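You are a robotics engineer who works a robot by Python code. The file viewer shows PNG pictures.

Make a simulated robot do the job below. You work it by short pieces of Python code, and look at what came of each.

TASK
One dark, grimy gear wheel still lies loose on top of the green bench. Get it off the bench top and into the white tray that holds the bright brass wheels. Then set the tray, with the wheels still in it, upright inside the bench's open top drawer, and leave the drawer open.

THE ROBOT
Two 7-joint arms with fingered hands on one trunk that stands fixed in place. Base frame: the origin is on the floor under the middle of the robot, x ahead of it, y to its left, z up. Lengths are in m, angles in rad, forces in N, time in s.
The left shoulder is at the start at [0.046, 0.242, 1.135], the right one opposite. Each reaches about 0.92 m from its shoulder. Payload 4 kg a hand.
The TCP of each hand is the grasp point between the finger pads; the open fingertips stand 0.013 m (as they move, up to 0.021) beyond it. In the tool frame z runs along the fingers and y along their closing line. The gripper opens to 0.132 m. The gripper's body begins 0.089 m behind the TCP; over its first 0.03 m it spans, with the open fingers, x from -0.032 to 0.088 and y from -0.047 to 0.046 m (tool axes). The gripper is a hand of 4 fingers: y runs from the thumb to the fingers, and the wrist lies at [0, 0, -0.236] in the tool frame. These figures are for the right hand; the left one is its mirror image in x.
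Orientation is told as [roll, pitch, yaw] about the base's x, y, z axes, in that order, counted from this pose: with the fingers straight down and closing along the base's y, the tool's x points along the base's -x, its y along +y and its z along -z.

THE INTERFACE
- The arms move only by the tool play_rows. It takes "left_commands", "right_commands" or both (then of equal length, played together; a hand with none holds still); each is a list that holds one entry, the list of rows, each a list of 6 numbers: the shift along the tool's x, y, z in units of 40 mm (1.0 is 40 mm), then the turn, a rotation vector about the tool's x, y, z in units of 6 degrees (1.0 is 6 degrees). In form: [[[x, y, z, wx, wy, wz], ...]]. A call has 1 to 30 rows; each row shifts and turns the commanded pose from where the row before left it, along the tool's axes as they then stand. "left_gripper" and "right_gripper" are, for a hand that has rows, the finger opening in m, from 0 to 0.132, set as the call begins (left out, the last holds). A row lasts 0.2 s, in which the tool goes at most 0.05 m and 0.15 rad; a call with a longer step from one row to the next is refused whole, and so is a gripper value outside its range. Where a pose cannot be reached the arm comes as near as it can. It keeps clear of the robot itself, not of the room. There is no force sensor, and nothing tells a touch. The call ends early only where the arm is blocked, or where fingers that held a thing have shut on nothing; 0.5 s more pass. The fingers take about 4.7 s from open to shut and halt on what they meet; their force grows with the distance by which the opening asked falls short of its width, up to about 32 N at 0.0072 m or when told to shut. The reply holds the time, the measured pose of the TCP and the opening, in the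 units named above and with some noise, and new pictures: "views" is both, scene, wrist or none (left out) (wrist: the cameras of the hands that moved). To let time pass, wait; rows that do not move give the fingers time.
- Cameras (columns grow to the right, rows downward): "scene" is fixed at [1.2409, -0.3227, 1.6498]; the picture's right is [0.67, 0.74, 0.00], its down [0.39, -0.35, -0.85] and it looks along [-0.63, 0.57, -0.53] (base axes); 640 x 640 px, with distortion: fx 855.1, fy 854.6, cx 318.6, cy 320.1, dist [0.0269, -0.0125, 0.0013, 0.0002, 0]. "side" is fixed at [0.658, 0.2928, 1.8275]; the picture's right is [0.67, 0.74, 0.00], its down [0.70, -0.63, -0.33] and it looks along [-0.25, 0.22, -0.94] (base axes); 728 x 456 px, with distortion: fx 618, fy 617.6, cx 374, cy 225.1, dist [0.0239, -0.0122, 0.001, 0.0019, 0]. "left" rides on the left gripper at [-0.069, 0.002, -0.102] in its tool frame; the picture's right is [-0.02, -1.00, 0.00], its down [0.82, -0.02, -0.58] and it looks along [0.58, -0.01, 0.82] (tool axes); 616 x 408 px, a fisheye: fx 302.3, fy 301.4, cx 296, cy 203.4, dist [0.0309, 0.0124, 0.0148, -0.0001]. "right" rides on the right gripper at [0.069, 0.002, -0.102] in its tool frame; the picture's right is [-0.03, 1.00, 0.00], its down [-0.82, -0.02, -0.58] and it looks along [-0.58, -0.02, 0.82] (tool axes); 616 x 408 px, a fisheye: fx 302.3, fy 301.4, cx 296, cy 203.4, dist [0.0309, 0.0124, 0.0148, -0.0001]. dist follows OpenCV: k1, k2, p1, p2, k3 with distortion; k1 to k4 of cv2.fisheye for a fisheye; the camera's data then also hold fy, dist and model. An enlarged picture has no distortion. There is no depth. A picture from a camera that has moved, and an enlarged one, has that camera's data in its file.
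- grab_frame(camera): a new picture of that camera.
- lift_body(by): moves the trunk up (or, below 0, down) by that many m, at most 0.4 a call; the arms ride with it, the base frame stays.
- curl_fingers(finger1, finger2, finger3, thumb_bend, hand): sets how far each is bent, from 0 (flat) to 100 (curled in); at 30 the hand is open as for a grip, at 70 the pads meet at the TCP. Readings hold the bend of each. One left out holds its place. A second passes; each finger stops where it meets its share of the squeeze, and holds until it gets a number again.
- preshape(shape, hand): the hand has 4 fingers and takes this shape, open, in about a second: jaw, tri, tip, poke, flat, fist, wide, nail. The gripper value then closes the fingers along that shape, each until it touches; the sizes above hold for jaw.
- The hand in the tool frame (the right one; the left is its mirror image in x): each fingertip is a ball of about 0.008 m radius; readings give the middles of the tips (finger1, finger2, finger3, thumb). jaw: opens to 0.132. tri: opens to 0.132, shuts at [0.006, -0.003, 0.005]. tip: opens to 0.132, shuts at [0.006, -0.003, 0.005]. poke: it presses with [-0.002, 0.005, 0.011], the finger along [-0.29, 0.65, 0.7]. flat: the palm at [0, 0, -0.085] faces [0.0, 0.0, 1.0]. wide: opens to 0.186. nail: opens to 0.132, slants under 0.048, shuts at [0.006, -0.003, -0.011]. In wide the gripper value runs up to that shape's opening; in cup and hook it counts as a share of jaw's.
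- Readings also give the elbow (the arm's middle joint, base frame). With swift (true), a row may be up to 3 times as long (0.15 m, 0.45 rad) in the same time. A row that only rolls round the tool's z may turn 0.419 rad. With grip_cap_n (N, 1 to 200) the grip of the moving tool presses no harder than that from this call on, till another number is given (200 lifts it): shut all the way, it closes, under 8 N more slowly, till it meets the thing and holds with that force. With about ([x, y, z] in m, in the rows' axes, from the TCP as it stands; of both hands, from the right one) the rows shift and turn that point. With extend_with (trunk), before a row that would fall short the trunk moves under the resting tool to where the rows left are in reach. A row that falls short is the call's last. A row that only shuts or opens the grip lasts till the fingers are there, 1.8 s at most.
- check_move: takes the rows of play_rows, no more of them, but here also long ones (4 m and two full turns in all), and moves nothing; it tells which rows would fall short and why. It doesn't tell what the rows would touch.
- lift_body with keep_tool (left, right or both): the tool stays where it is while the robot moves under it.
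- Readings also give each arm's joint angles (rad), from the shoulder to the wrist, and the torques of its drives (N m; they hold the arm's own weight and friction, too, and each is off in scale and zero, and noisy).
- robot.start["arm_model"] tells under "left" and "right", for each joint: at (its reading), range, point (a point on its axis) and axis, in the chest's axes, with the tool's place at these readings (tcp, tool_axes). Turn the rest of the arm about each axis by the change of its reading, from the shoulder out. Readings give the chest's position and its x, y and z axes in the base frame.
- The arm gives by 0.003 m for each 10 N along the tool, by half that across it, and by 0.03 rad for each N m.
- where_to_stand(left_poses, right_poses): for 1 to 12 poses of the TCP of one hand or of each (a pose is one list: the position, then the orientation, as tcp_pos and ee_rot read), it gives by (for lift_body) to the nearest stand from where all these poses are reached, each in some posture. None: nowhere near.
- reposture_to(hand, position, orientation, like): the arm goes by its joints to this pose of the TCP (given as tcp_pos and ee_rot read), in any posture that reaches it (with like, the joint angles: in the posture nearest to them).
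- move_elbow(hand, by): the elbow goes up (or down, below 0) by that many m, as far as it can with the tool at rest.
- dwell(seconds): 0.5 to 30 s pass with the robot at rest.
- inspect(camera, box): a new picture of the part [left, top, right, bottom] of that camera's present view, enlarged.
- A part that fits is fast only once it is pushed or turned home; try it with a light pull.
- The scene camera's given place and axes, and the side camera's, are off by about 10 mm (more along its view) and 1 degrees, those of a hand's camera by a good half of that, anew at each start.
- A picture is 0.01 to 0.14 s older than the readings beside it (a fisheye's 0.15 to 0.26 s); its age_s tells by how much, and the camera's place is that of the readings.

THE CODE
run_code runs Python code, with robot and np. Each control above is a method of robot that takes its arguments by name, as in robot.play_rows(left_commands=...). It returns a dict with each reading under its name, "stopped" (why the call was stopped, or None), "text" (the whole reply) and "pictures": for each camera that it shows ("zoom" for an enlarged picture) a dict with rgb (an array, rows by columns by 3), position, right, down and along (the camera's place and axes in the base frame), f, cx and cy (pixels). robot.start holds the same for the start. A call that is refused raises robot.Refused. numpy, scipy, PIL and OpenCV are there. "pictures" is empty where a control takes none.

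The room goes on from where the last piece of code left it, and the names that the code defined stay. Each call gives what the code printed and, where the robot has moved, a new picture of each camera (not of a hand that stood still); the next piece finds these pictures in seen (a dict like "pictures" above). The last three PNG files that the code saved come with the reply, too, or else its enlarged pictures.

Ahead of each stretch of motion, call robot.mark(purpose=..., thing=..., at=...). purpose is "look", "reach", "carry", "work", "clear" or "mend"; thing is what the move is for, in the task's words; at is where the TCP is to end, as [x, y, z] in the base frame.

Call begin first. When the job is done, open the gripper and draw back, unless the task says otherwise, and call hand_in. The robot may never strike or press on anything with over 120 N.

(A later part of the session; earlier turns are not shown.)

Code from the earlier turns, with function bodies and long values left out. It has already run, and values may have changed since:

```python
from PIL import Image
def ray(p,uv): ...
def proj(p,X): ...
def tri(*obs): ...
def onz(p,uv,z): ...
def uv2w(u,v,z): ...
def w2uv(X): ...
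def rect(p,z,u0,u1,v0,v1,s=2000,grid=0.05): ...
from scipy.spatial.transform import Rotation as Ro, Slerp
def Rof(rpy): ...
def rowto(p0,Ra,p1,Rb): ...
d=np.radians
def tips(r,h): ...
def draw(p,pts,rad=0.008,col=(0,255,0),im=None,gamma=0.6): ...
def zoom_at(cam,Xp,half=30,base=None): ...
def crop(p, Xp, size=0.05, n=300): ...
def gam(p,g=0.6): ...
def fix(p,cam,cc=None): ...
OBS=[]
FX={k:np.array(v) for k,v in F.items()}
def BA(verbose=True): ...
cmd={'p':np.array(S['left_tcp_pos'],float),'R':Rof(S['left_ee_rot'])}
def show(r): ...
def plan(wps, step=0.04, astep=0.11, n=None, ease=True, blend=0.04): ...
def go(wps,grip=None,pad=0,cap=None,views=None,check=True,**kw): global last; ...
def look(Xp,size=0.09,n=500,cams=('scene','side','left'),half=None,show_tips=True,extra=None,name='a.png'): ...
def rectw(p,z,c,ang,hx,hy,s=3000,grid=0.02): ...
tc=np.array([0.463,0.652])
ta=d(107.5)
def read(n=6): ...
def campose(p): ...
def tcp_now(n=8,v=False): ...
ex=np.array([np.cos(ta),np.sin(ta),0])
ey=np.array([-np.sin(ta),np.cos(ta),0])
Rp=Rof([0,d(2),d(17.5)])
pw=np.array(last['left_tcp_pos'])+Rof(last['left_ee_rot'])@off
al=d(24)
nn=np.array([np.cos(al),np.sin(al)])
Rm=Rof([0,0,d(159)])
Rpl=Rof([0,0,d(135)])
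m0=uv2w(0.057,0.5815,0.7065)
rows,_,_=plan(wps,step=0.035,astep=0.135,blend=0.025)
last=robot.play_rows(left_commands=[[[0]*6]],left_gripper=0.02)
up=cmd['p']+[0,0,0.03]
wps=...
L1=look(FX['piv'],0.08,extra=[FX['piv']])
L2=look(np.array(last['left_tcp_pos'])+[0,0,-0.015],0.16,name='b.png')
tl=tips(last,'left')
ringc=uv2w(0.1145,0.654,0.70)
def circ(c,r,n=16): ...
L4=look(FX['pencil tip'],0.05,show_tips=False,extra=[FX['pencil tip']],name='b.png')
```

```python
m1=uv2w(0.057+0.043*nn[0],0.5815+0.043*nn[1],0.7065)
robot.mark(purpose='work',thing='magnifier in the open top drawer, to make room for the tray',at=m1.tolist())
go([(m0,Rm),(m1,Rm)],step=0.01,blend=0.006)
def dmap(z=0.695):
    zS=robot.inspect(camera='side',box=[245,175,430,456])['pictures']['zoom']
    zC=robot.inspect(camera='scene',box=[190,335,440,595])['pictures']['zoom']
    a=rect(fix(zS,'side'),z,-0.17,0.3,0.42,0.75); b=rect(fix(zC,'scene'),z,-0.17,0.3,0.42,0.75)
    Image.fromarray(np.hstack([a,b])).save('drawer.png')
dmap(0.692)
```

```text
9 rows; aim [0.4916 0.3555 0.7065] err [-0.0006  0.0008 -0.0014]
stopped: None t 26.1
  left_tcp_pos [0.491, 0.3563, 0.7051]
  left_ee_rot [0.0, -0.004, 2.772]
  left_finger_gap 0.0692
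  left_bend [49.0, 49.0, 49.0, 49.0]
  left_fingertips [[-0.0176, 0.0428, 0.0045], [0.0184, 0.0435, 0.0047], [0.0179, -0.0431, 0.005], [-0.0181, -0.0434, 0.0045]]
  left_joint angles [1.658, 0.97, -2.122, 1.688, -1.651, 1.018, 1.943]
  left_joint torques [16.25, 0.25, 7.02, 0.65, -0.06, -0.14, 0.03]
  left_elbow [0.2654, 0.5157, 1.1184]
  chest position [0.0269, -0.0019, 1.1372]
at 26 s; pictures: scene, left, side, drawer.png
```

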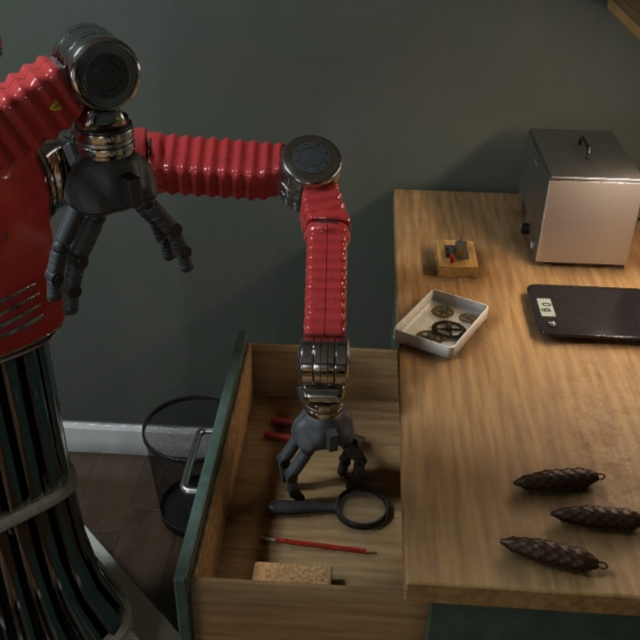

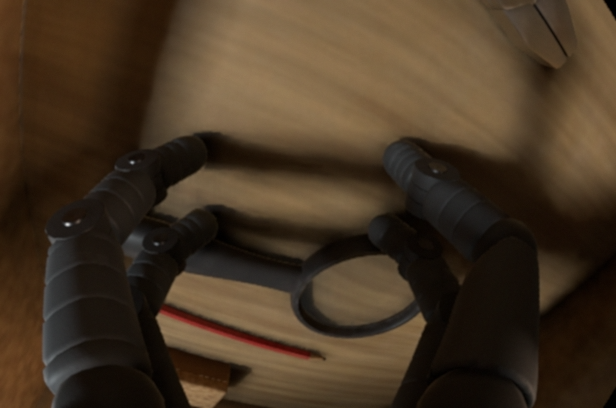

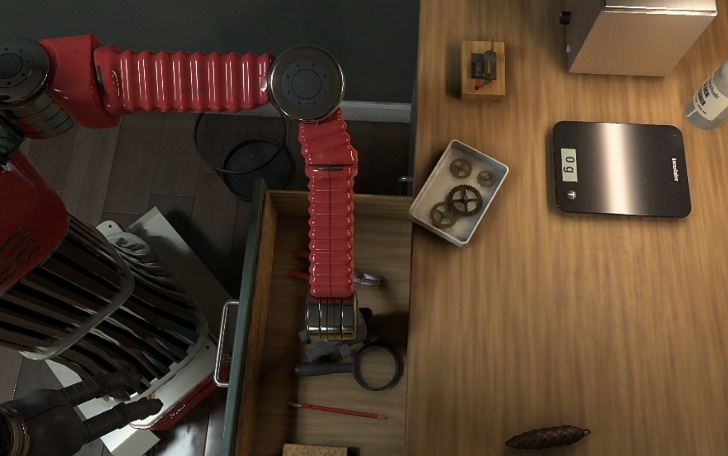

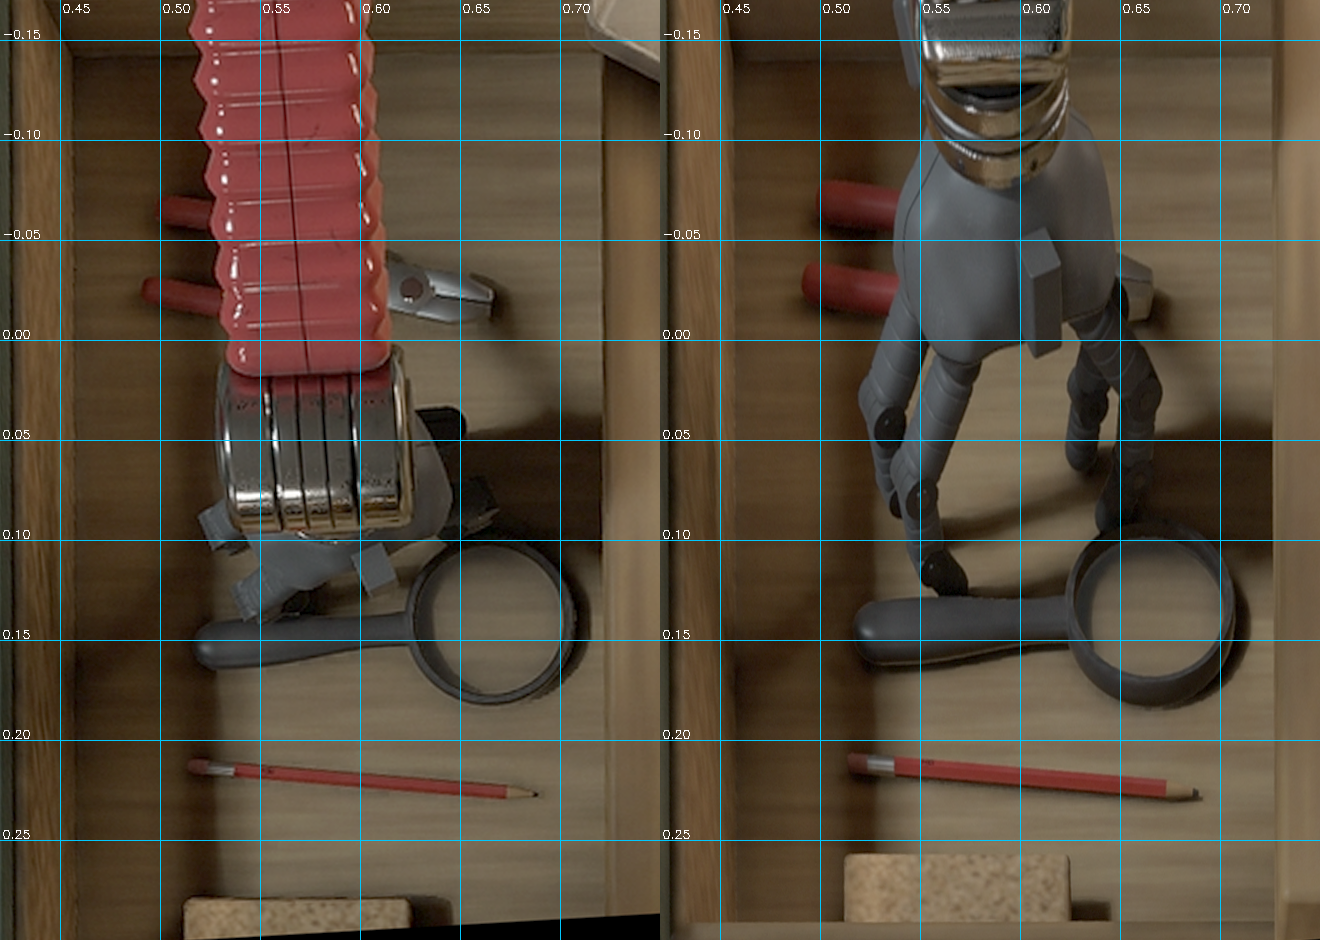

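```python
q0=uv2w(0.032,0.597,0.7065);q1=uv2w(-0.015,0.597,0.7065)
robot.mark(purpose='work',thing='pliers in the open top drawer, to make room for the tray',at=q1.tolist())
go([(q0,Rpl),(q1,Rpl)],step=0.013,blend=0.006)
dmap(0.692)
zs2=fix(robot.inspect(camera='scene',box=[385,275,495,370])['pictures']['zoom'],'scene')
zt2=fix(robot.inspect(camera='side',box=[400,130,520,255])['pictures']['zoom'],'side')
Image.fromarray(np.hstack([rectw(p,0.884,tc,ta,0.1,0.08,s=4000) for p in (zt2,zs2)])).save('a.png')
```

```text
10 rows; aim [0.4115 0.4327 0.7065] err [-0.     -0.0006 -0.0005]
stopped: None t 28.5
  left_tcp_pos [0.4115, 0.4321, 0.706]
  left_ee_rot [0.001, -0.001, 2.36]
  left_finger_gap 0.0693
  left_bend [49.0, 49.0, 49.0, 49.0]
  left_fingertips [[-0.0179, 0.0439, 0.0051], [0.0184, 0.0435, 0.0047], [0.0179, -0.0431, 0.005], [-0.0181, -0.0434, 0.0045]]
  left_joint angles [1.656, 1.281, -2.128, 1.869, -1.761, 1.031, 1.431]
  left_joint torques [10.86, 1.38, 6.31, 0.87, 0.08, 0.38, -0.14]
  left_elbow [0.1744, 0.5738, 1.1175]
  chest position [0.0268, -0.0018, 1.1365]
at 28 s; pictures: scene, left, side, drawer.png, a.png
```

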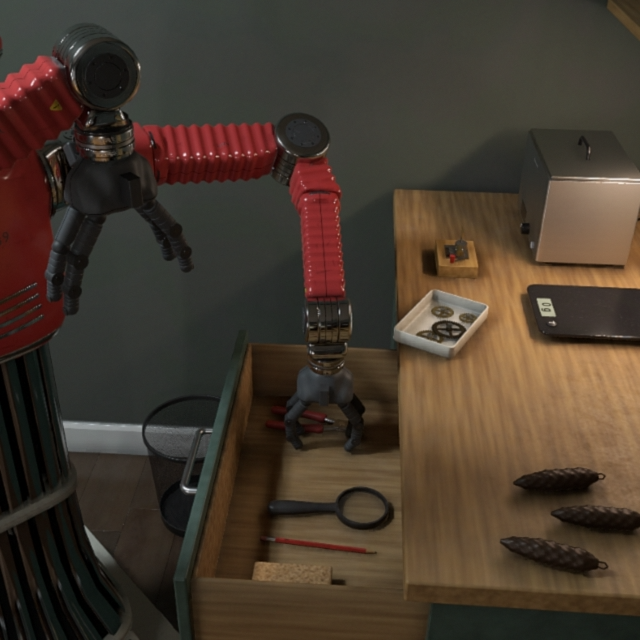

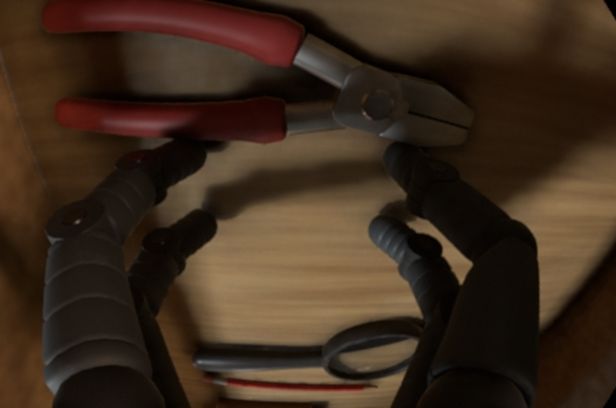

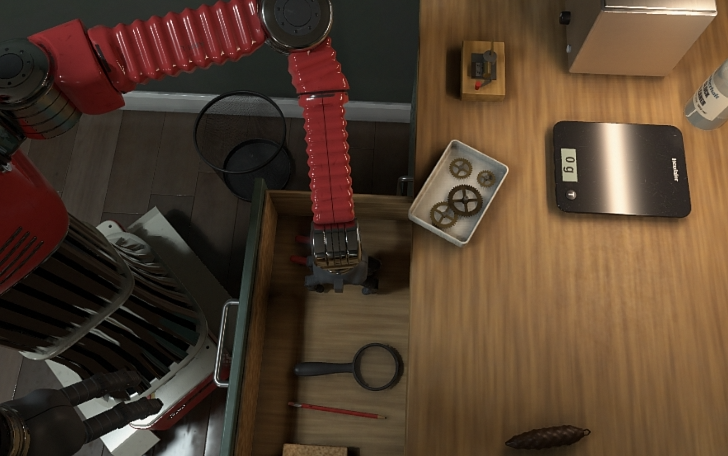

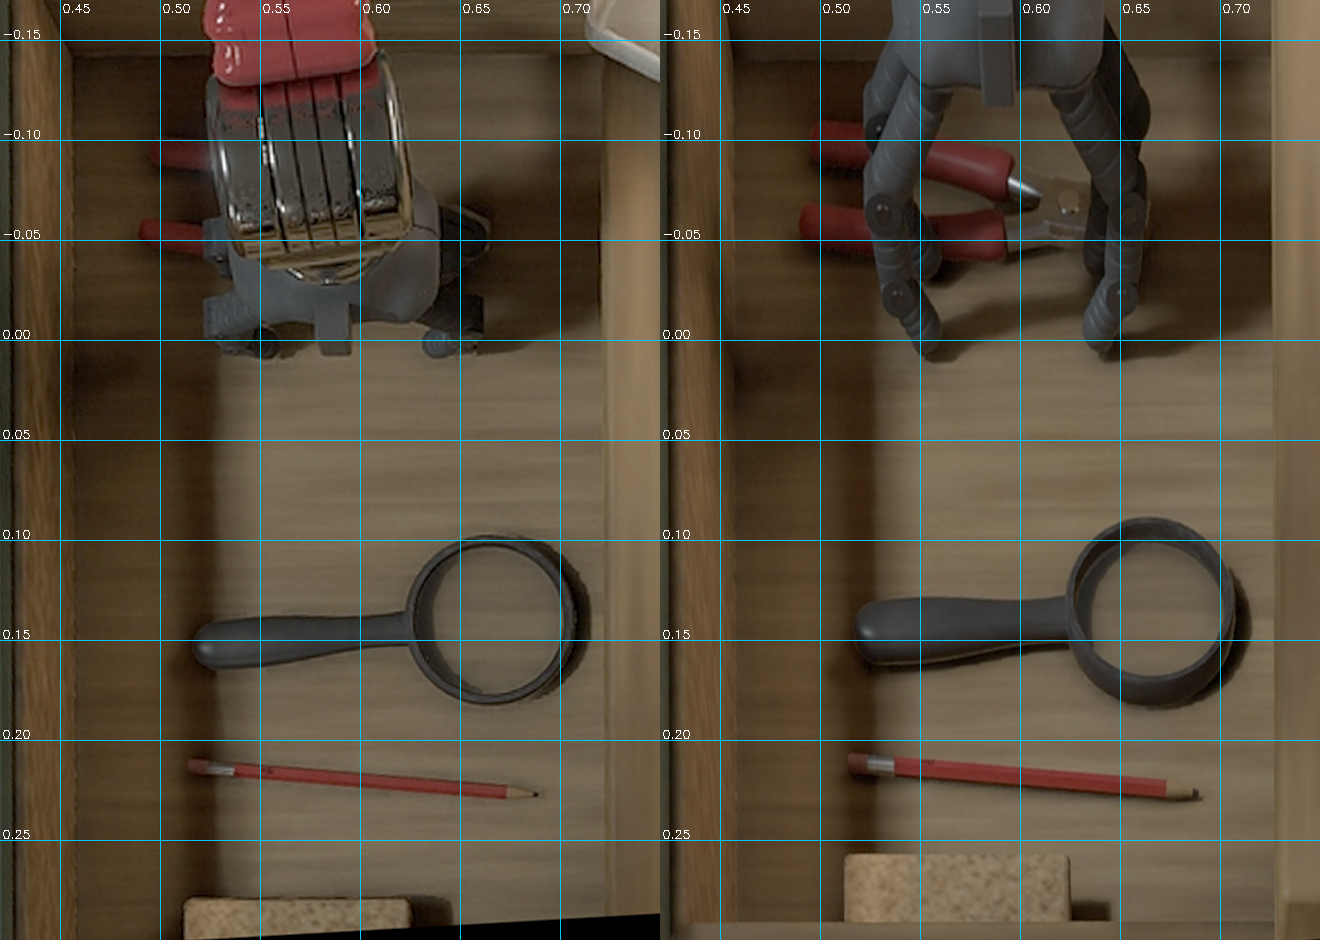

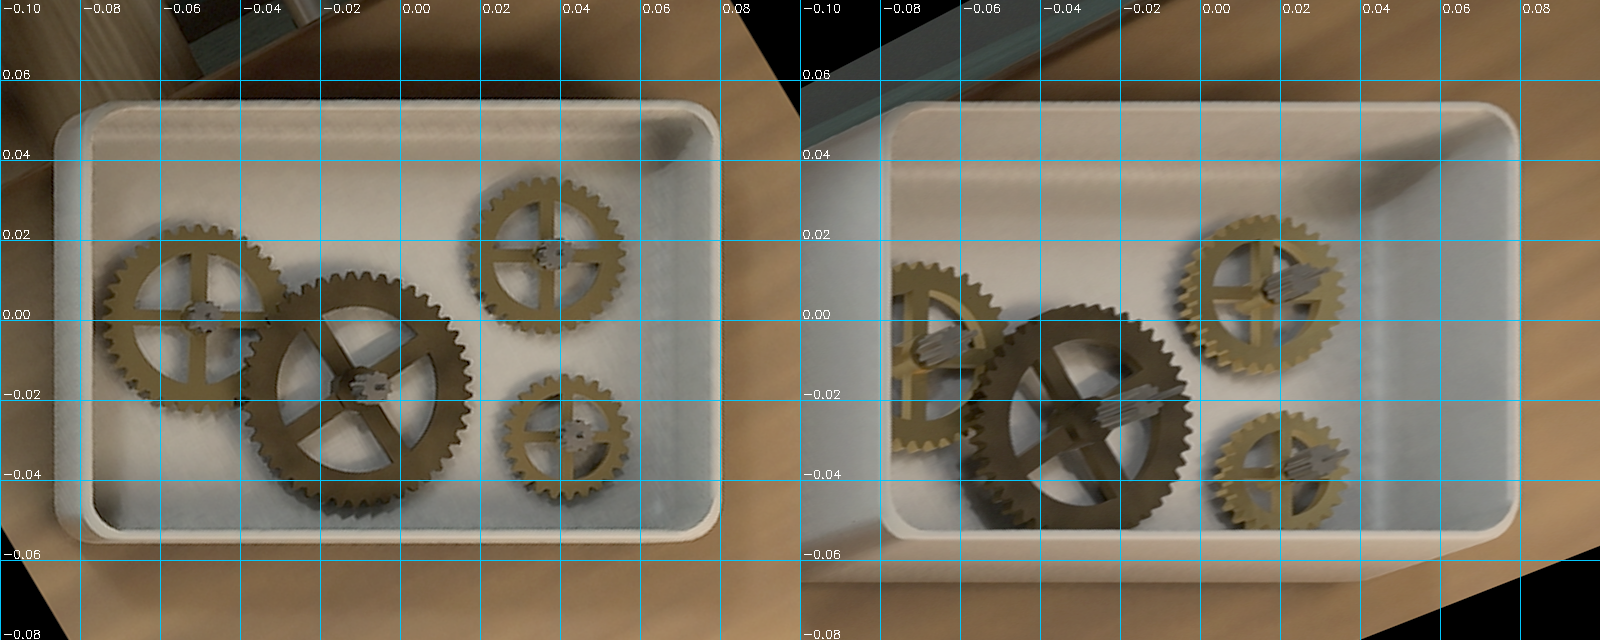

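```python
TC=np.array([0.463,0.652,0])
Rt=Rof([0,0,ta])
tg=TC-0.002*ex+[0,0,0.877]
robot.mark(purpose='reach',thing='white tray',at=tg.tolist())
wps=[(uv2w(-0.007,0.597,0.735),Rpl),(uv2w(-0.035,0.603,0.92),Rof([0,0,d(122)])),(uv2w(-0.085,0.70,0.955),Rof([0,0,d(113)])),(tg+[0,0,0.062],Rt),(tg+[0,0,0.035],Rt)]
rows,_,_=plan(wps,step=0.035,blend=0.025)
p,R=cmd['p'].copy(),cmd['R'].copy()
for r_ in rows:
    p=p+R@np.array(r_[:3])*0.04;R=R@Ro.from_rotvec(np.array(r_[3:])*d(6)).as_matrix()
    print(w2uv(p),max(w2uv(p+R@np.array([sx*0.028,sy*0.084,0.015]))[1] for sx in(-1,1) for sy in(-1,1)).round(3))
```

```text
[-0.0109  0.597   0.7211] 0.681
[-0.0098  0.5975  0.7491] 0.682
[-0.0142  0.5985  0.7825] 0.684
[-0.0192  0.5996  0.8158] 0.686
[-0.0243  0.6007  0.8491] 0.688
[-0.0293  0.6018  0.8825] 0.689
[-0.0358  0.6069  0.9125] 0.695
[-0.0479  0.628   0.929 ] 0.716
[-0.0626  0.6566  0.9393] 0.745
[-0.0774  0.6852  0.9492] 0.774
[-0.0926  0.7141  0.9519] 0.802
[-0.1083  0.7435  0.9471] 0.831
[-0.1235  0.7719  0.9408] 0.86
[-0.1317  0.7872  0.9269] 0.875
[-0.1319  0.7875  0.912 ] 0.875
at 28 s; pictures: none, as the robot has not moved
```

```python
go(wps,grip=0.132,step=0.035,blend=0.025)
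last=robot.preshape(shape='jaw',hand='left');show(last)
rim=[TC+a*ex+b*ey+[0,0,0.884] for a,b in [(x,y) for x in np.linspace(-.07,.07,8) for y in (-.055,.055)]+[(x,y) for y in np.linspace(-.045,.045,5) for x in (-.08,.08)]]
L1=look(TC+[0,0,0.885],0.22,extra=rim)
dmap(0.692)
```

```text
15 rows; aim [0.4636 0.6501 0.912 ] err [ 0.0023  0.     -0.0012]
stopped: None t 31.9
  left_tcp_pos [0.4659, 0.6501, 0.9108]
  left_ee_rot [-0.004, 0.0, 1.88]
  left_finger_gap 0.1316
  left_bend [30.0, 30.0, 30.0, 30.0]
  left_fingertips [[-0.018, 0.075, 0.0061], [0.0189, 0.0735, 0.0052], [0.0182, -0.074, 0.0048], [-0.018, -0.0739, 0.0054]]
  left_joint angles [1.953, 1.372, -1.885, 1.276, -1.508, 1.548, 0.204]
  left_joint torques [12.01, -4.15, 8.13, 0.16, -0.09, -0.09, 0.04]
  left_elbow [0.1423, 0.5824, 1.1528]
  chest position [0.0269, -0.0018, 1.1366]
stopped: None t 32.8
  left_tcp_pos [0.4654, 0.6504, 0.9111]
  left_ee_rot [-0.004, 0.0, 1.882]
  left_finger_gap 0.1316
  left_bend [30.0, 30.0, 30.0, 30.0]
  left_fingertips [[-0.018, 0.075, 0.0061], [0.0189, 0.0735, 0.0052], [0.0182, -0.074, 0.0048], [-0.018, -0.0739, 0.0054]]
  left_joint angles [1.955, 1.374, -1.883, 1.278, -1.51, 1.548, 0.204]
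  left_joint torques [12.37, -4.38, 7.83, 0.1, 0.01, -0.05, -0.03]
  left_elbow [0.1423, 0.5824, 1.1528]
  chest position [0.0269, -0.0018, 1.1366]
at 33 s; pictures: scene, left, side, a.png, drawer.png
```

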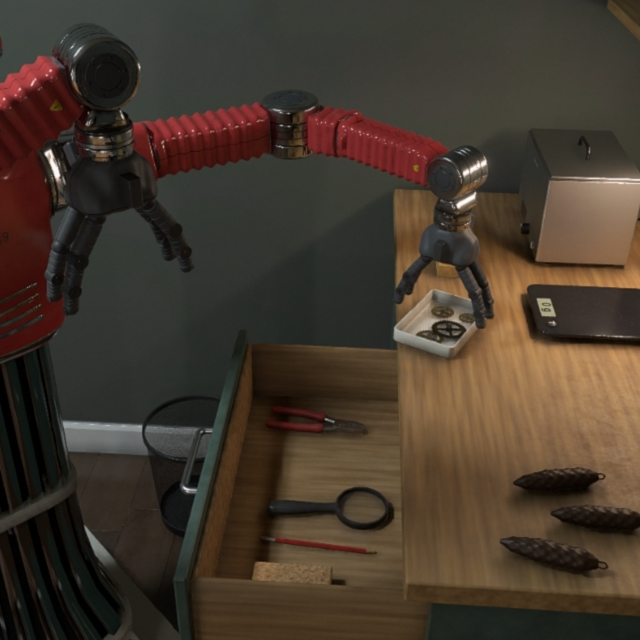

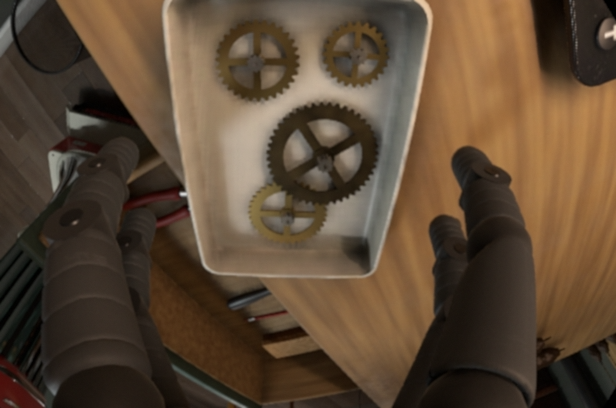

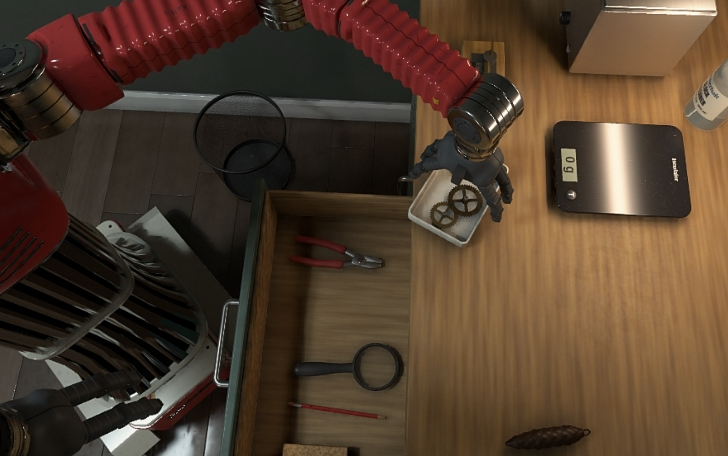

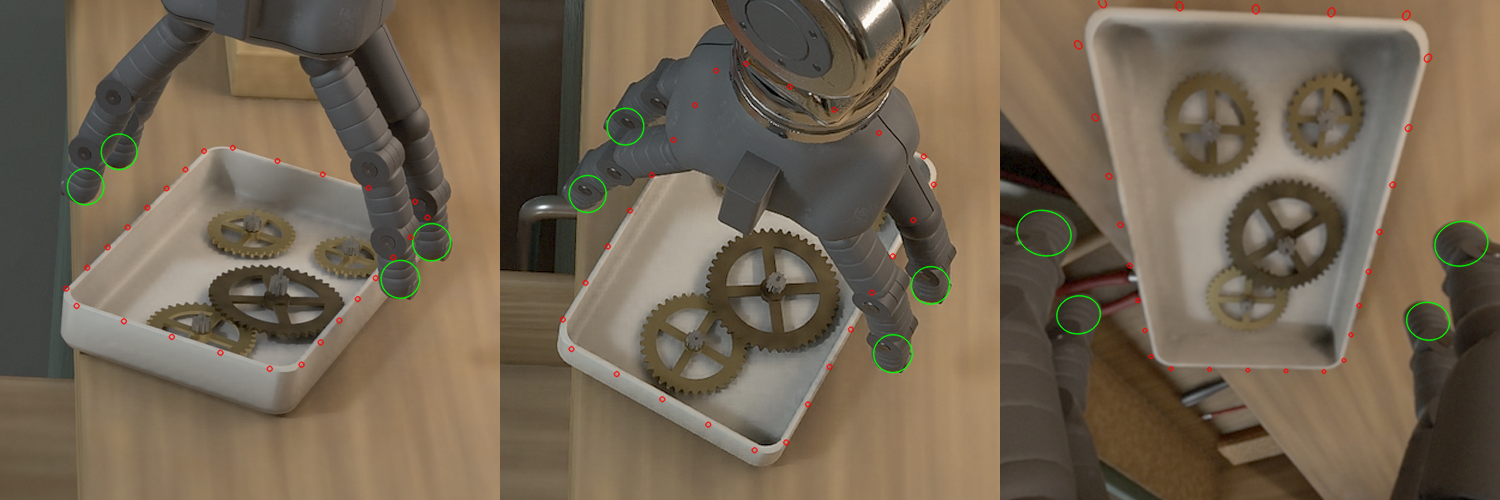

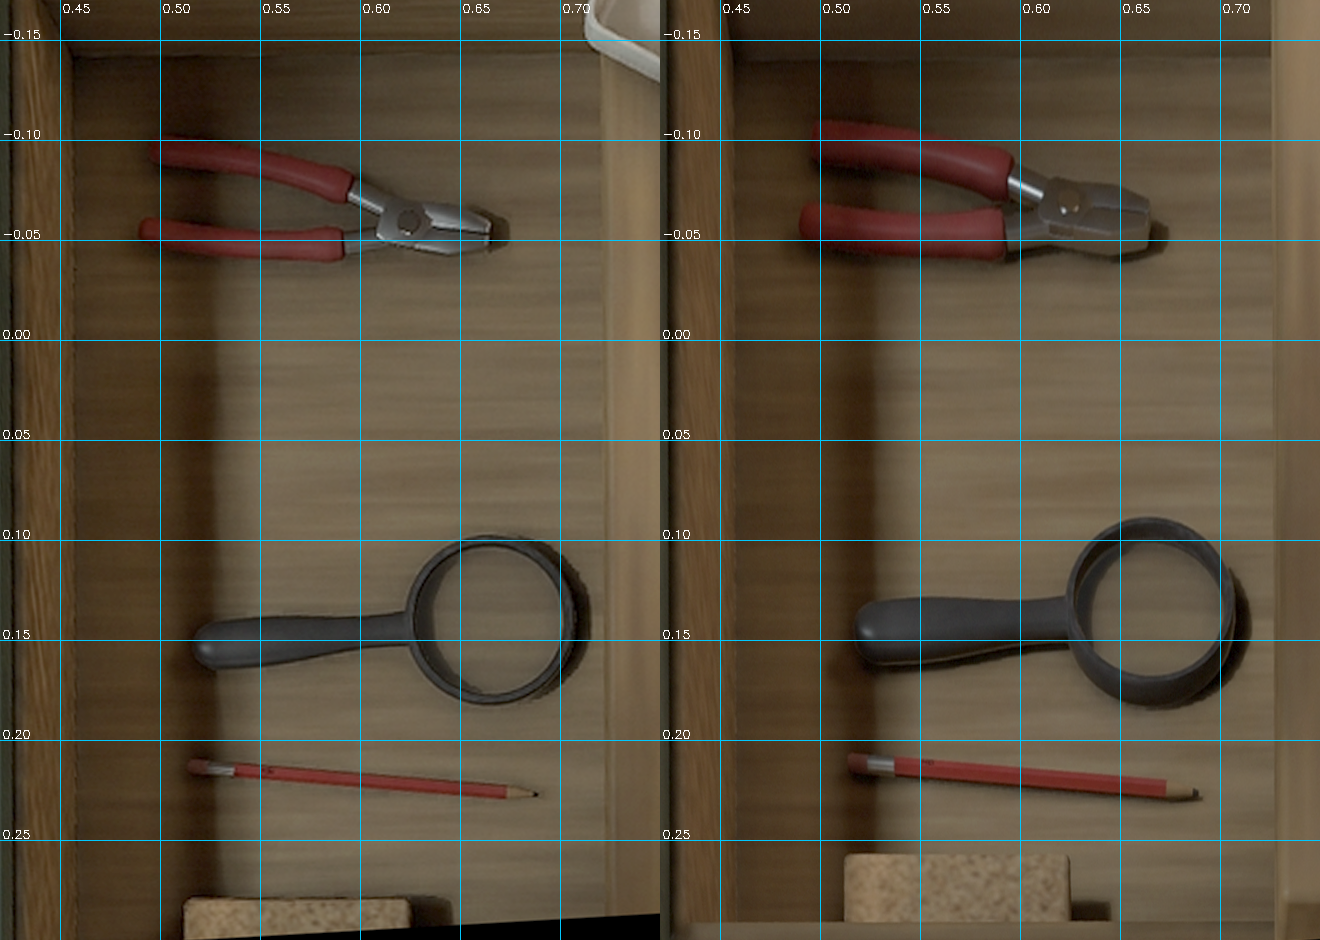

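```python
cmd['p']=cmd['p']+np.array([0.0014,0,0.0])
robot.mark(purpose='reach',thing='white tray',at=tg.tolist())
go([(tg,Rt)],step=0.014)
last=robot.play_rows(left_commands=[[[0]*6]],left_gripper=0.095,grip_cap_n=15);show(last)
L1=look(TC+[0,0,0.875],0.22,extra=rim)
```

```text
4 rows; aim [0.4636 0.6501 0.877 ] err [-0.0014 -0.0011  0.    ]
stopped: None t 34.0
  left_tcp_pos [0.4622, 0.649, 0.877]
  left_ee_rot [-0.004, 0.0, 1.882]
  left_finger_gap 0.1316
  left_bend [30.0, 30.0, 30.0, 30.0]
  left_fingertips [[-0.018, 0.075, 0.0061], [0.0189, 0.0735, 0.0052], [0.0182, -0.074, 0.0048], [-0.018, -0.0739, 0.0054]]
  left_joint angles [1.883, 1.381, -1.899, 1.286, -1.499, 1.464, 0.206]
  left_joint torques [11.82, -3.33, 7.78, 0.21, -0.11, -0.12, 0.0]
  left_elbow [0.1417, 0.5847, 1.1468]
  chest position [0.0269, -0.0018, 1.1366]
stopped: None t 35.2
  left_tcp_pos [0.4623, 0.649, 0.8772]
  left_ee_rot [-0.004, -0.002, 1.882]
  left_finger_gap 0.1085
  left_bend [39.0, 39.0, 38.0, 37.0]
  left_fingertips [[-0.018, 0.059, 0.0059], [0.0173, 0.0585, 0.0054], [0.0184, -0.0601, 0.0062], [-0.0176, -0.0616, 0.0053]]
  left_joint angles [1.885, 1.381, -1.899, 1.288, -1.501, 1.464, 0.208]
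  left_joint torques [12.54, -3.67, 7.84, 0.22, -0.1, -0.05, 0.02]
  left_elbow [0.1417, 0.5847, 1.1468]
  chest position [0.0269, -0.0018, 1.1366]
at 35 s; pictures: scene, left, side, a.png
```

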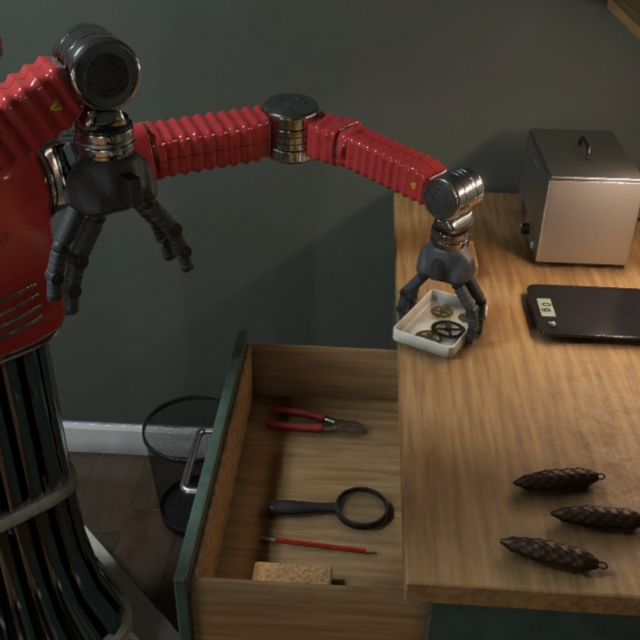

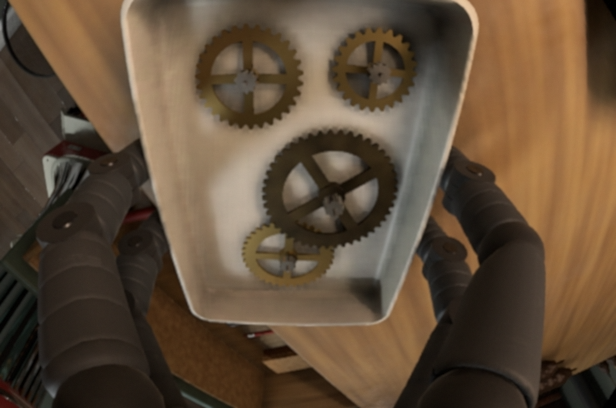

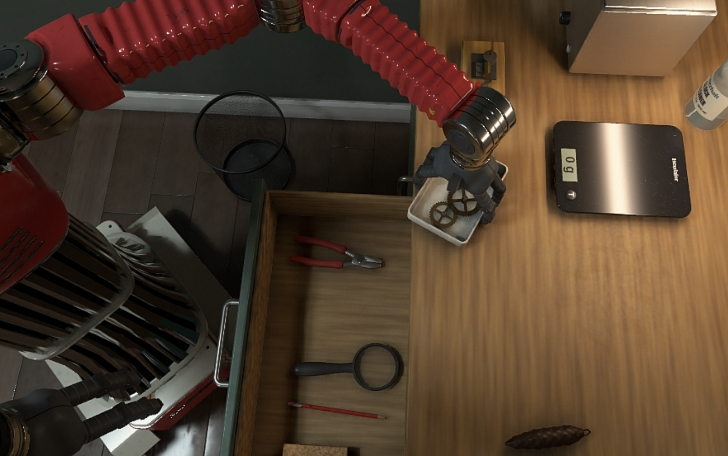

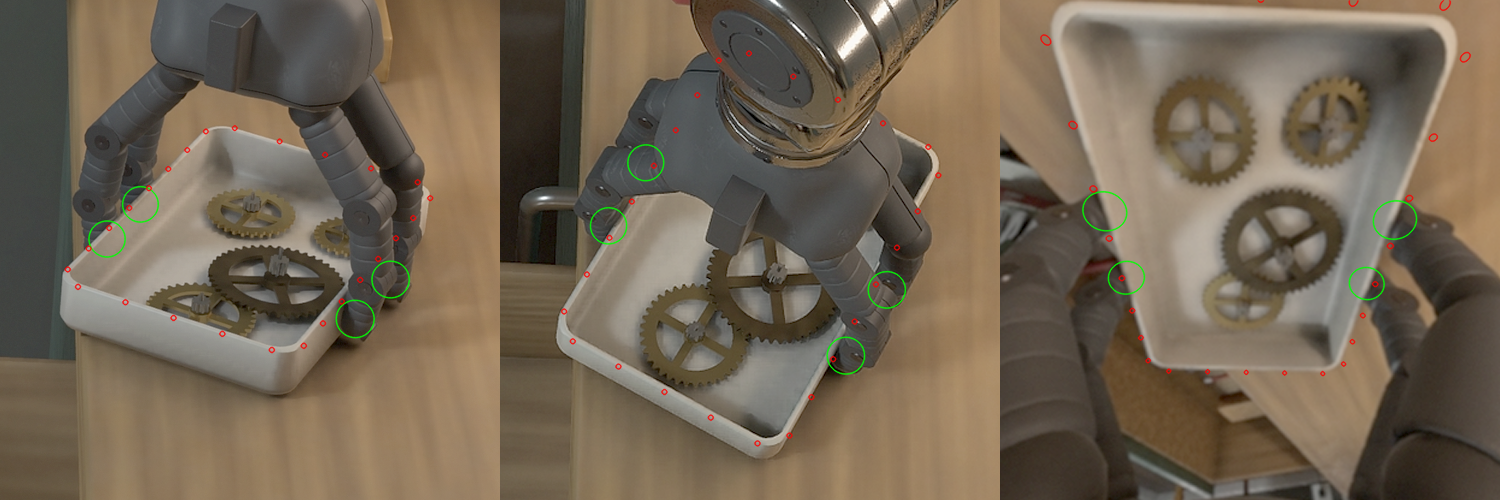

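```python
Rd=Rof([0,0,d(45)])
td=uv2w(0.044,0.555,0.708)
robot.mark(purpose='carry',thing='white tray with the wheels',at=td.tolist())
im0=robot.grab_frame(camera='left')['pictures']['left']['rgb']
go([(tg+[0,0,0.028],Rt)],step=0.012)
L1=look(TC+[0,0,0.90],0.22,show_tips=False)
```

```text
4 rows; aim [0.4636 0.6501 0.905 ] err [-0.0002 -0.0003 -0.0004]
stopped: None t 36.3
  left_tcp_pos [0.4634, 0.6498, 0.9046]
  left_ee_rot [-0.006, 0.0, 1.882]
  left_finger_gap 0.1077
  left_bend [39.0, 39.0, 38.0, 37.0]
  left_fingertips [[-0.018, 0.059, 0.0059], [0.0173, 0.0585, 0.0054], [0.0184, -0.0601, 0.0062], [-0.0178, -0.062, 0.0071]]
  left_joint angles [1.925, 1.386, -1.862, 1.29, -1.515, 1.538, 0.208]
  left_joint torques [11.81, -5.18, 8.43, 0.05, 0.11, 0.01, -0.02]
  left_elbow [0.1377, 0.585, 1.148]
  chest position [0.0272, -0.0012, 1.1361]
at 36 s; pictures: scene, left, side, a.png
```

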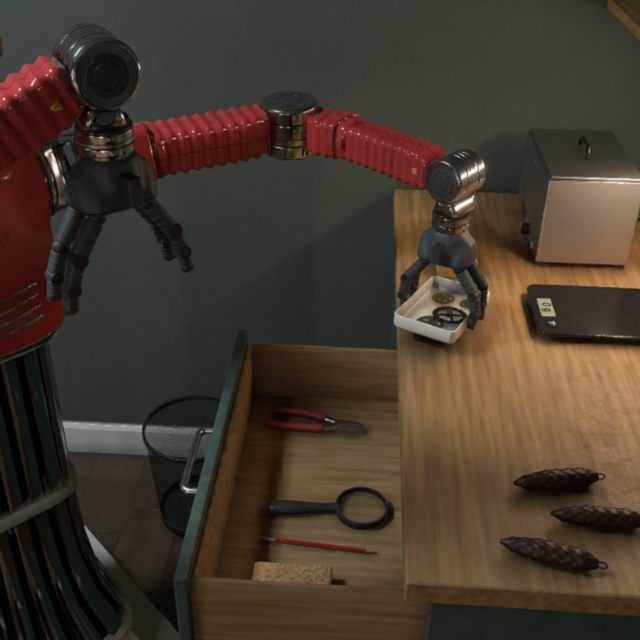

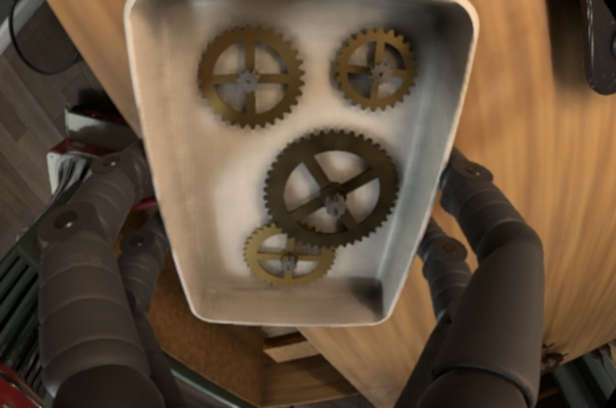

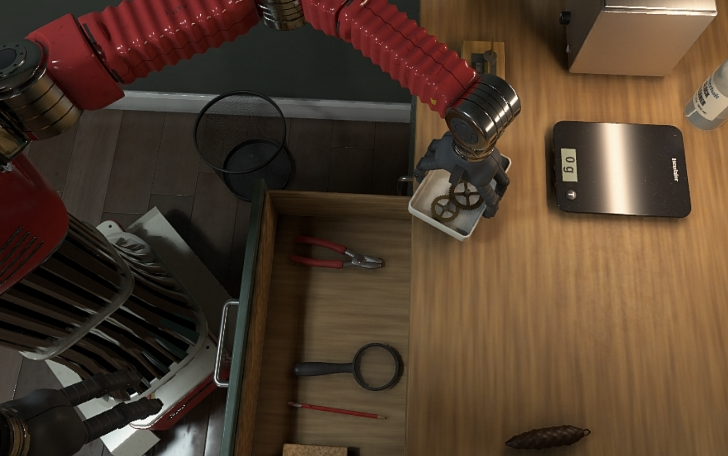

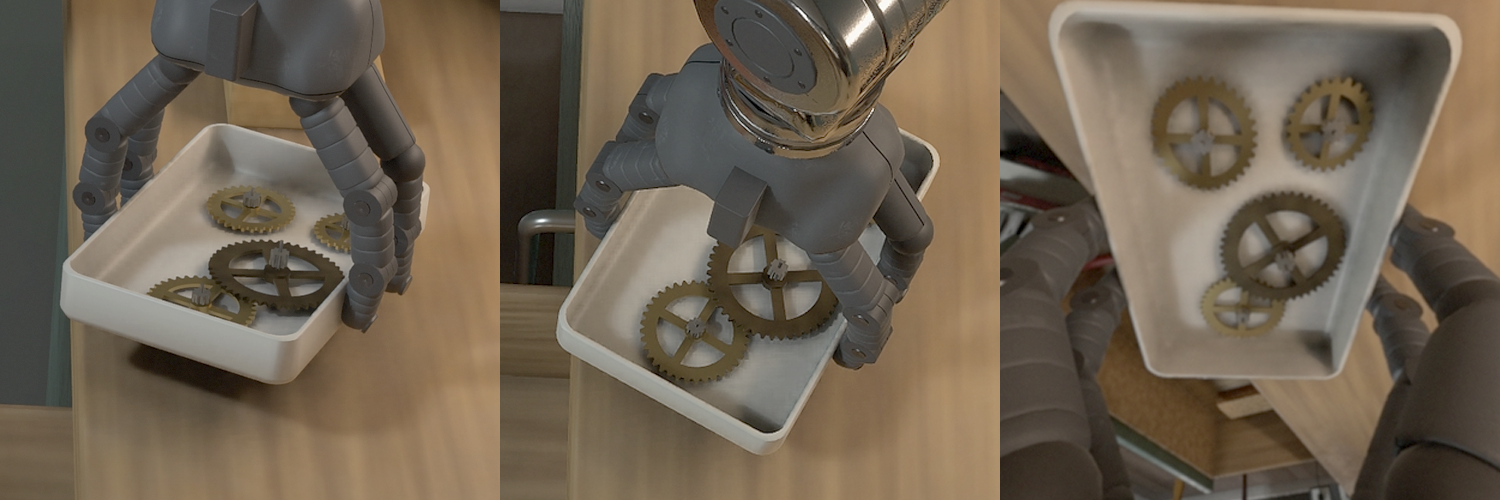

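```python
robot.mark(purpose='carry',thing='white tray with the wheels',at=td.tolist())
wps=[(uv2w(0.03,0.588,0.903),Rof([0,0,d(50)])),(uv2w(0.043,0.574,0.82),Rd),(uv2w(0.044,0.559,0.736),Rd)]
rows,_,_=plan(wps,step=0.026,blend=0.03)
p,R=cmd['p'].copy(),cmd['R'].copy();ok=True
for r_ in rows:
    p=p+R@np.array(r_[:3])*0.04;R=R@Ro.from_rotvec(np.array(r_[3:])*d(6)).as_matrix()
    vs=[w2uv(p+R@np.array([sx*0.083,sy*0.056,0.018]))[1] for sx in(-1,1) for sy in(-1,1)]
    if (p[2]-0.018<0.875 and max(vs)>0.695) or (p[2]-0.018<0.83 and min(vs)<0.472): ok=False;print('tight',w2uv(p),min(vs),max(vs))
if ok:
    go(wps,step=0.026,blend=0.03)
    zS=robot.inspect(camera='side',box=[245,220,430,400])['pictures']['zoom']
    zC=robot.inspect(camera='scene',box=[200,380,420,550])['pictures']['zoom']
    Image.fromarray(np.hstack([rect(fix(zS,'side'),0.743,-0.08,0.2,0.42,0.75),rect(fix(zC,'scene'),0.743,-0.08,0.2,0.42,0.75)])).save('drawer.png')
    print(w2uv(np.array(last['left_tcp_pos'])))
```

```text
18 rows; aim [0.4264 0.3642 0.736 ] err [ 0.     -0.0012 -0.0024]
stopped: None t 40.3
  left_tcp_pos [0.4264, 0.363, 0.7336]
  left_ee_rot [0.003, 0.001, 0.79]
  left_finger_gap 0.1077
  left_bend [39.0, 39.0, 38.0, 37.0]
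  left_fingertips [[-0.018, 0.059, 0.0059], [0.0173, 0.0585, 0.0054], [0.0184, -0.0601, 0.0062], [-0.0178, -0.062, 0.0071]]
  left_joint angles [1.703, 1.171, -2.091, 1.967, -1.765, 1.115, 0.056]
  left_joint torques [14.1, 0.16, 7.88, 1.55, 0.0, -0.11, -0.02]
  left_elbow [0.2087, 0.5573, 1.1202]
  chest position [0.027, 0.0011, 1.1327]
[0.0448 0.5582 0.7336]
at 40 s; pictures: scene, left, side, drawer.png
```

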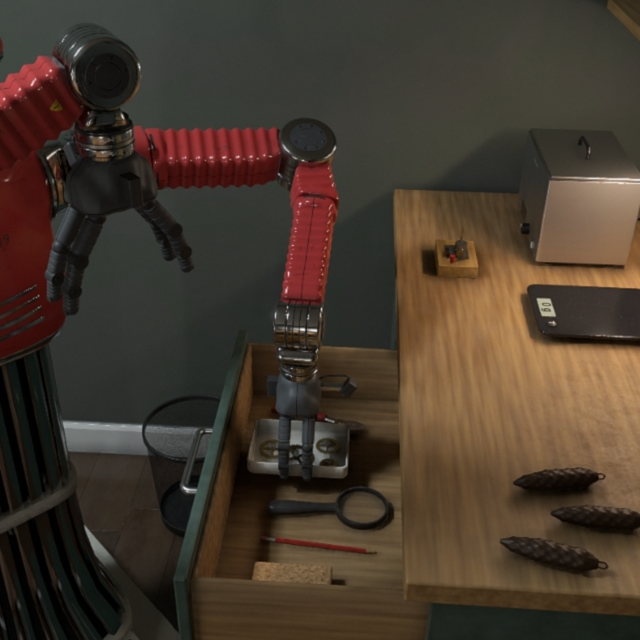

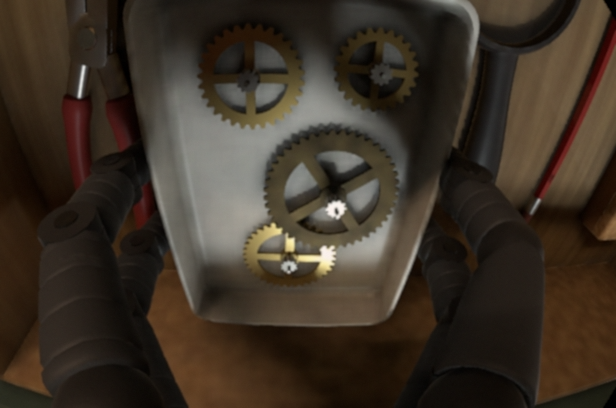

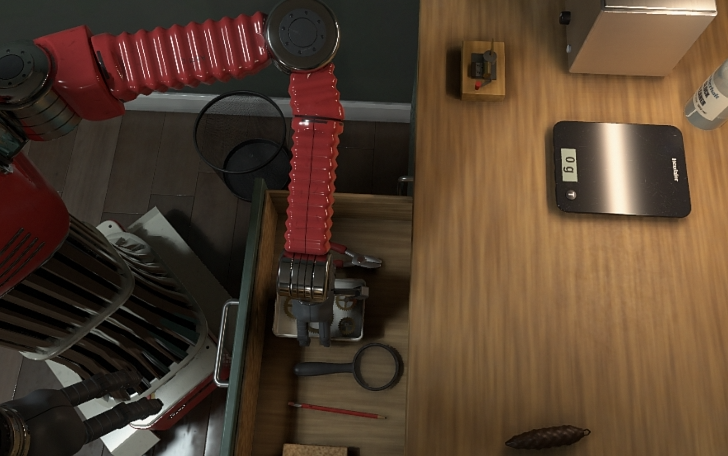

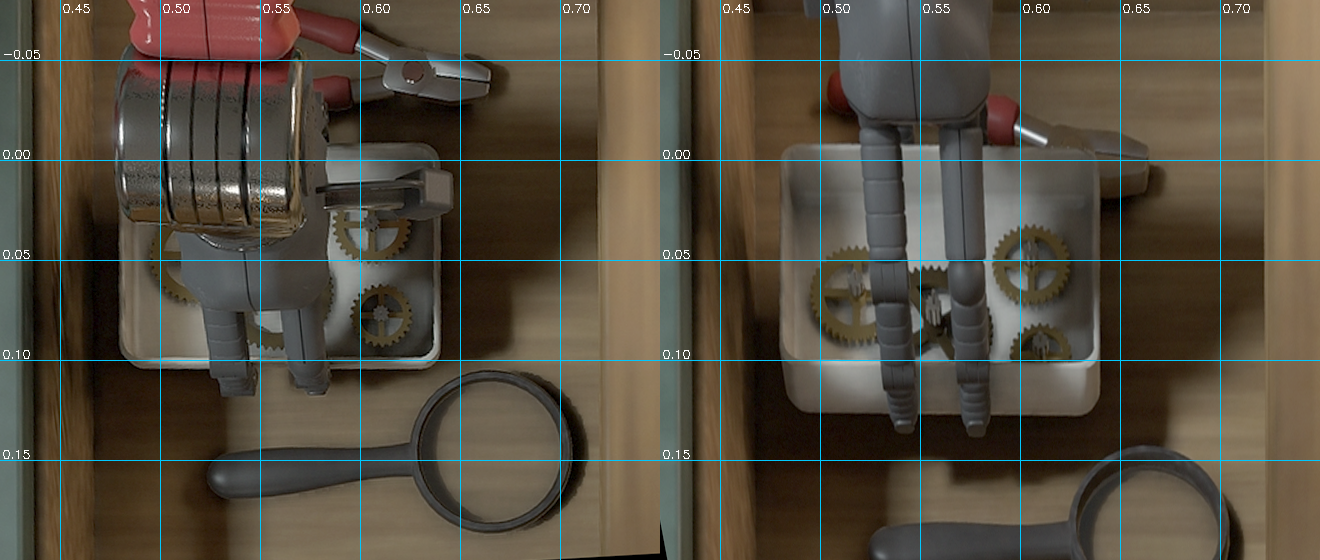

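```python
cmd['p']=cmd['p']+np.array([0,0,-0.0015])
td=uv2w(0.0435,0.556,0.7075)
robot.mark(purpose='carry',thing='white tray with the wheels',at=td.tolist())
go([(td,Rd)],step=0.009)
print(w2uv(np.array(last['left_tcp_pos'])))
L1=look(uv2w(0.08,0.58,0.70),0.2,show_tips=False)
```

```text
5 rows; aim [0.4239 0.3624 0.7075] err [-0.0006 -0.001   0.0014]
stopped: None t 41.7
  left_tcp_pos [0.4233, 0.3614, 0.7089]
  left_ee_rot [0.003, 0.001, 0.792]
  left_finger_gap 0.1077
  left_bend [39.0, 39.0, 38.0, 37.0]
  left_fingertips [[-0.018, 0.059, 0.0059], [0.0173, 0.0585, 0.0054], [0.0184, -0.0601, 0.0062], [-0.0178, -0.062, 0.0071]]
  left_joint angles [1.644, 1.148, -2.101, 1.937, -1.803, 1.061, 0.072]
  left_joint torques [13.49, 0.48, 7.49, 1.6, -0.12, -0.07, 0.06]
  left_elbow [0.214, 0.5545, 1.1123]
  chest position [0.0269, 0.001, 1.1327]
[0.0438 0.5549 0.7089]
at 42 s; pictures: scene, left, side, a.png
```

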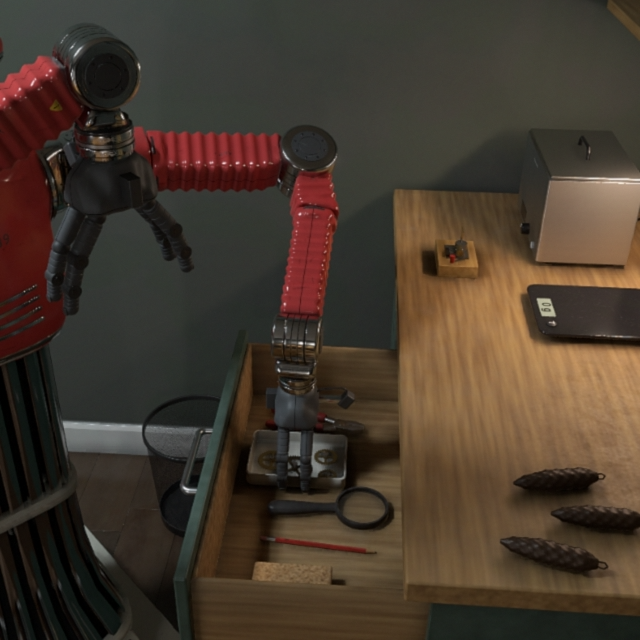

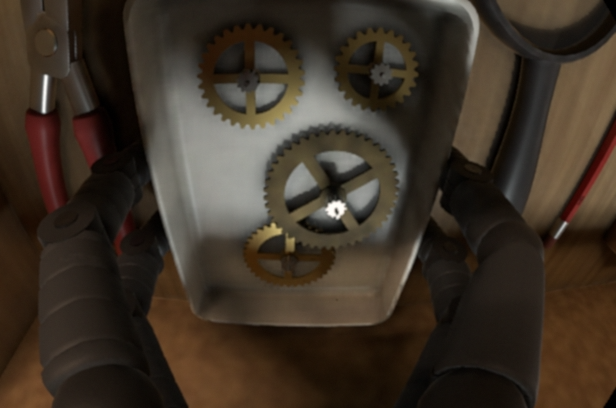

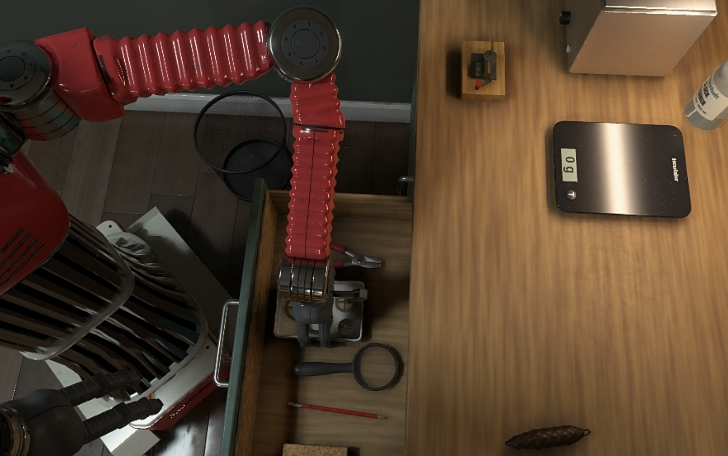

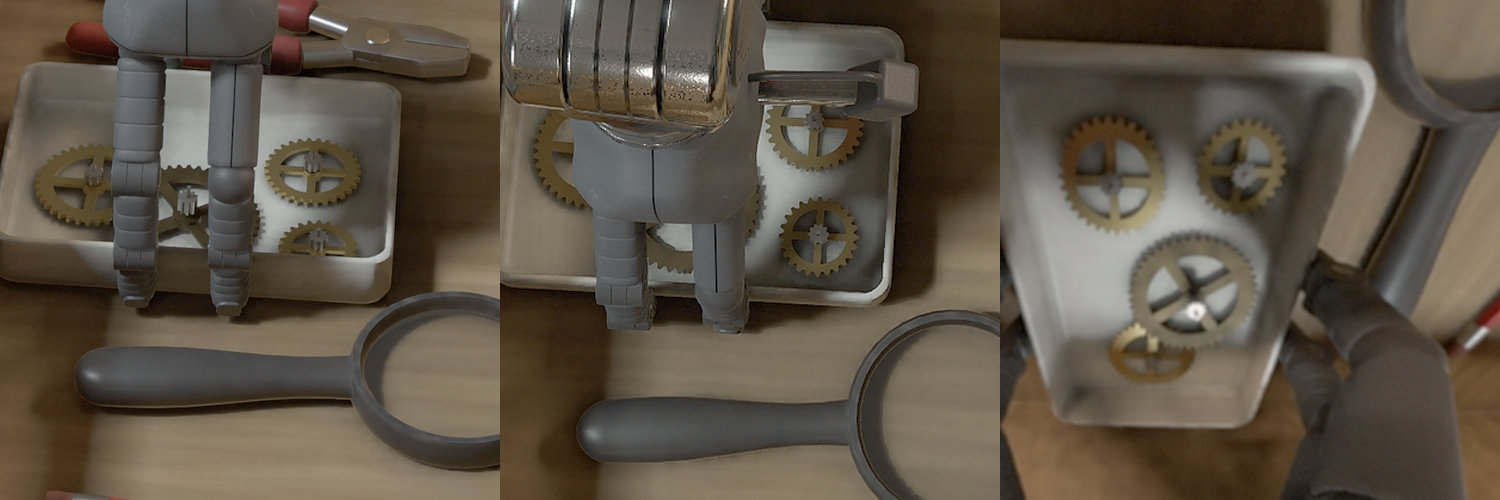

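```python
for a,b in [((312,157),(315,121)),((318,235),(318,234))]:
    print(tri((fix(L1['scene'],'scene'),a),(fix(L1['side'],'side'),b)))
print(tri((fix(L1['scene'],'scene'),(376,35)),(fix(zS,'side'),proj(fix(zS,'side'),uv2w(-0.059,0.6235,0.7033))[0])))
print('pencil tip',tri((fix(L4['scene'],'scene'),(249,243)),(fix(L4['side'],'side'),(250,251))))
print('pencil shadow tip',tri((fix(L4['scene'],'scene'),(279,269)),(fix(L4['side'],'side'),(283,252))))
L2=look(uv2w(0.09,0.62,0.695),0.07,show_tips=False,cams=('scene','side'))
```

```text
(array([0.4449, 0.4065, 0.7044]), [0.00038022891549147596, 0.00038022891549153987])
(array([0.4803, 0.3778, 0.7032]), [3.1042455170561715e-05, 3.104245517053133e-05])
(array([0.3986, 0.4836, 0.6997]), [0.0005210360352250886, 0.0005210360352253026])
pencil tip (array([0.6483, 0.3265, 0.6935]), [3.684086128232812e-05, 3.684086128209803e-05])
pencil shadow tip (array([0.6504, 0.329 , 0.6898]), [0.0001300674038182785, 0.00013006740381818062])
at 42 s; pictures: a.png
```

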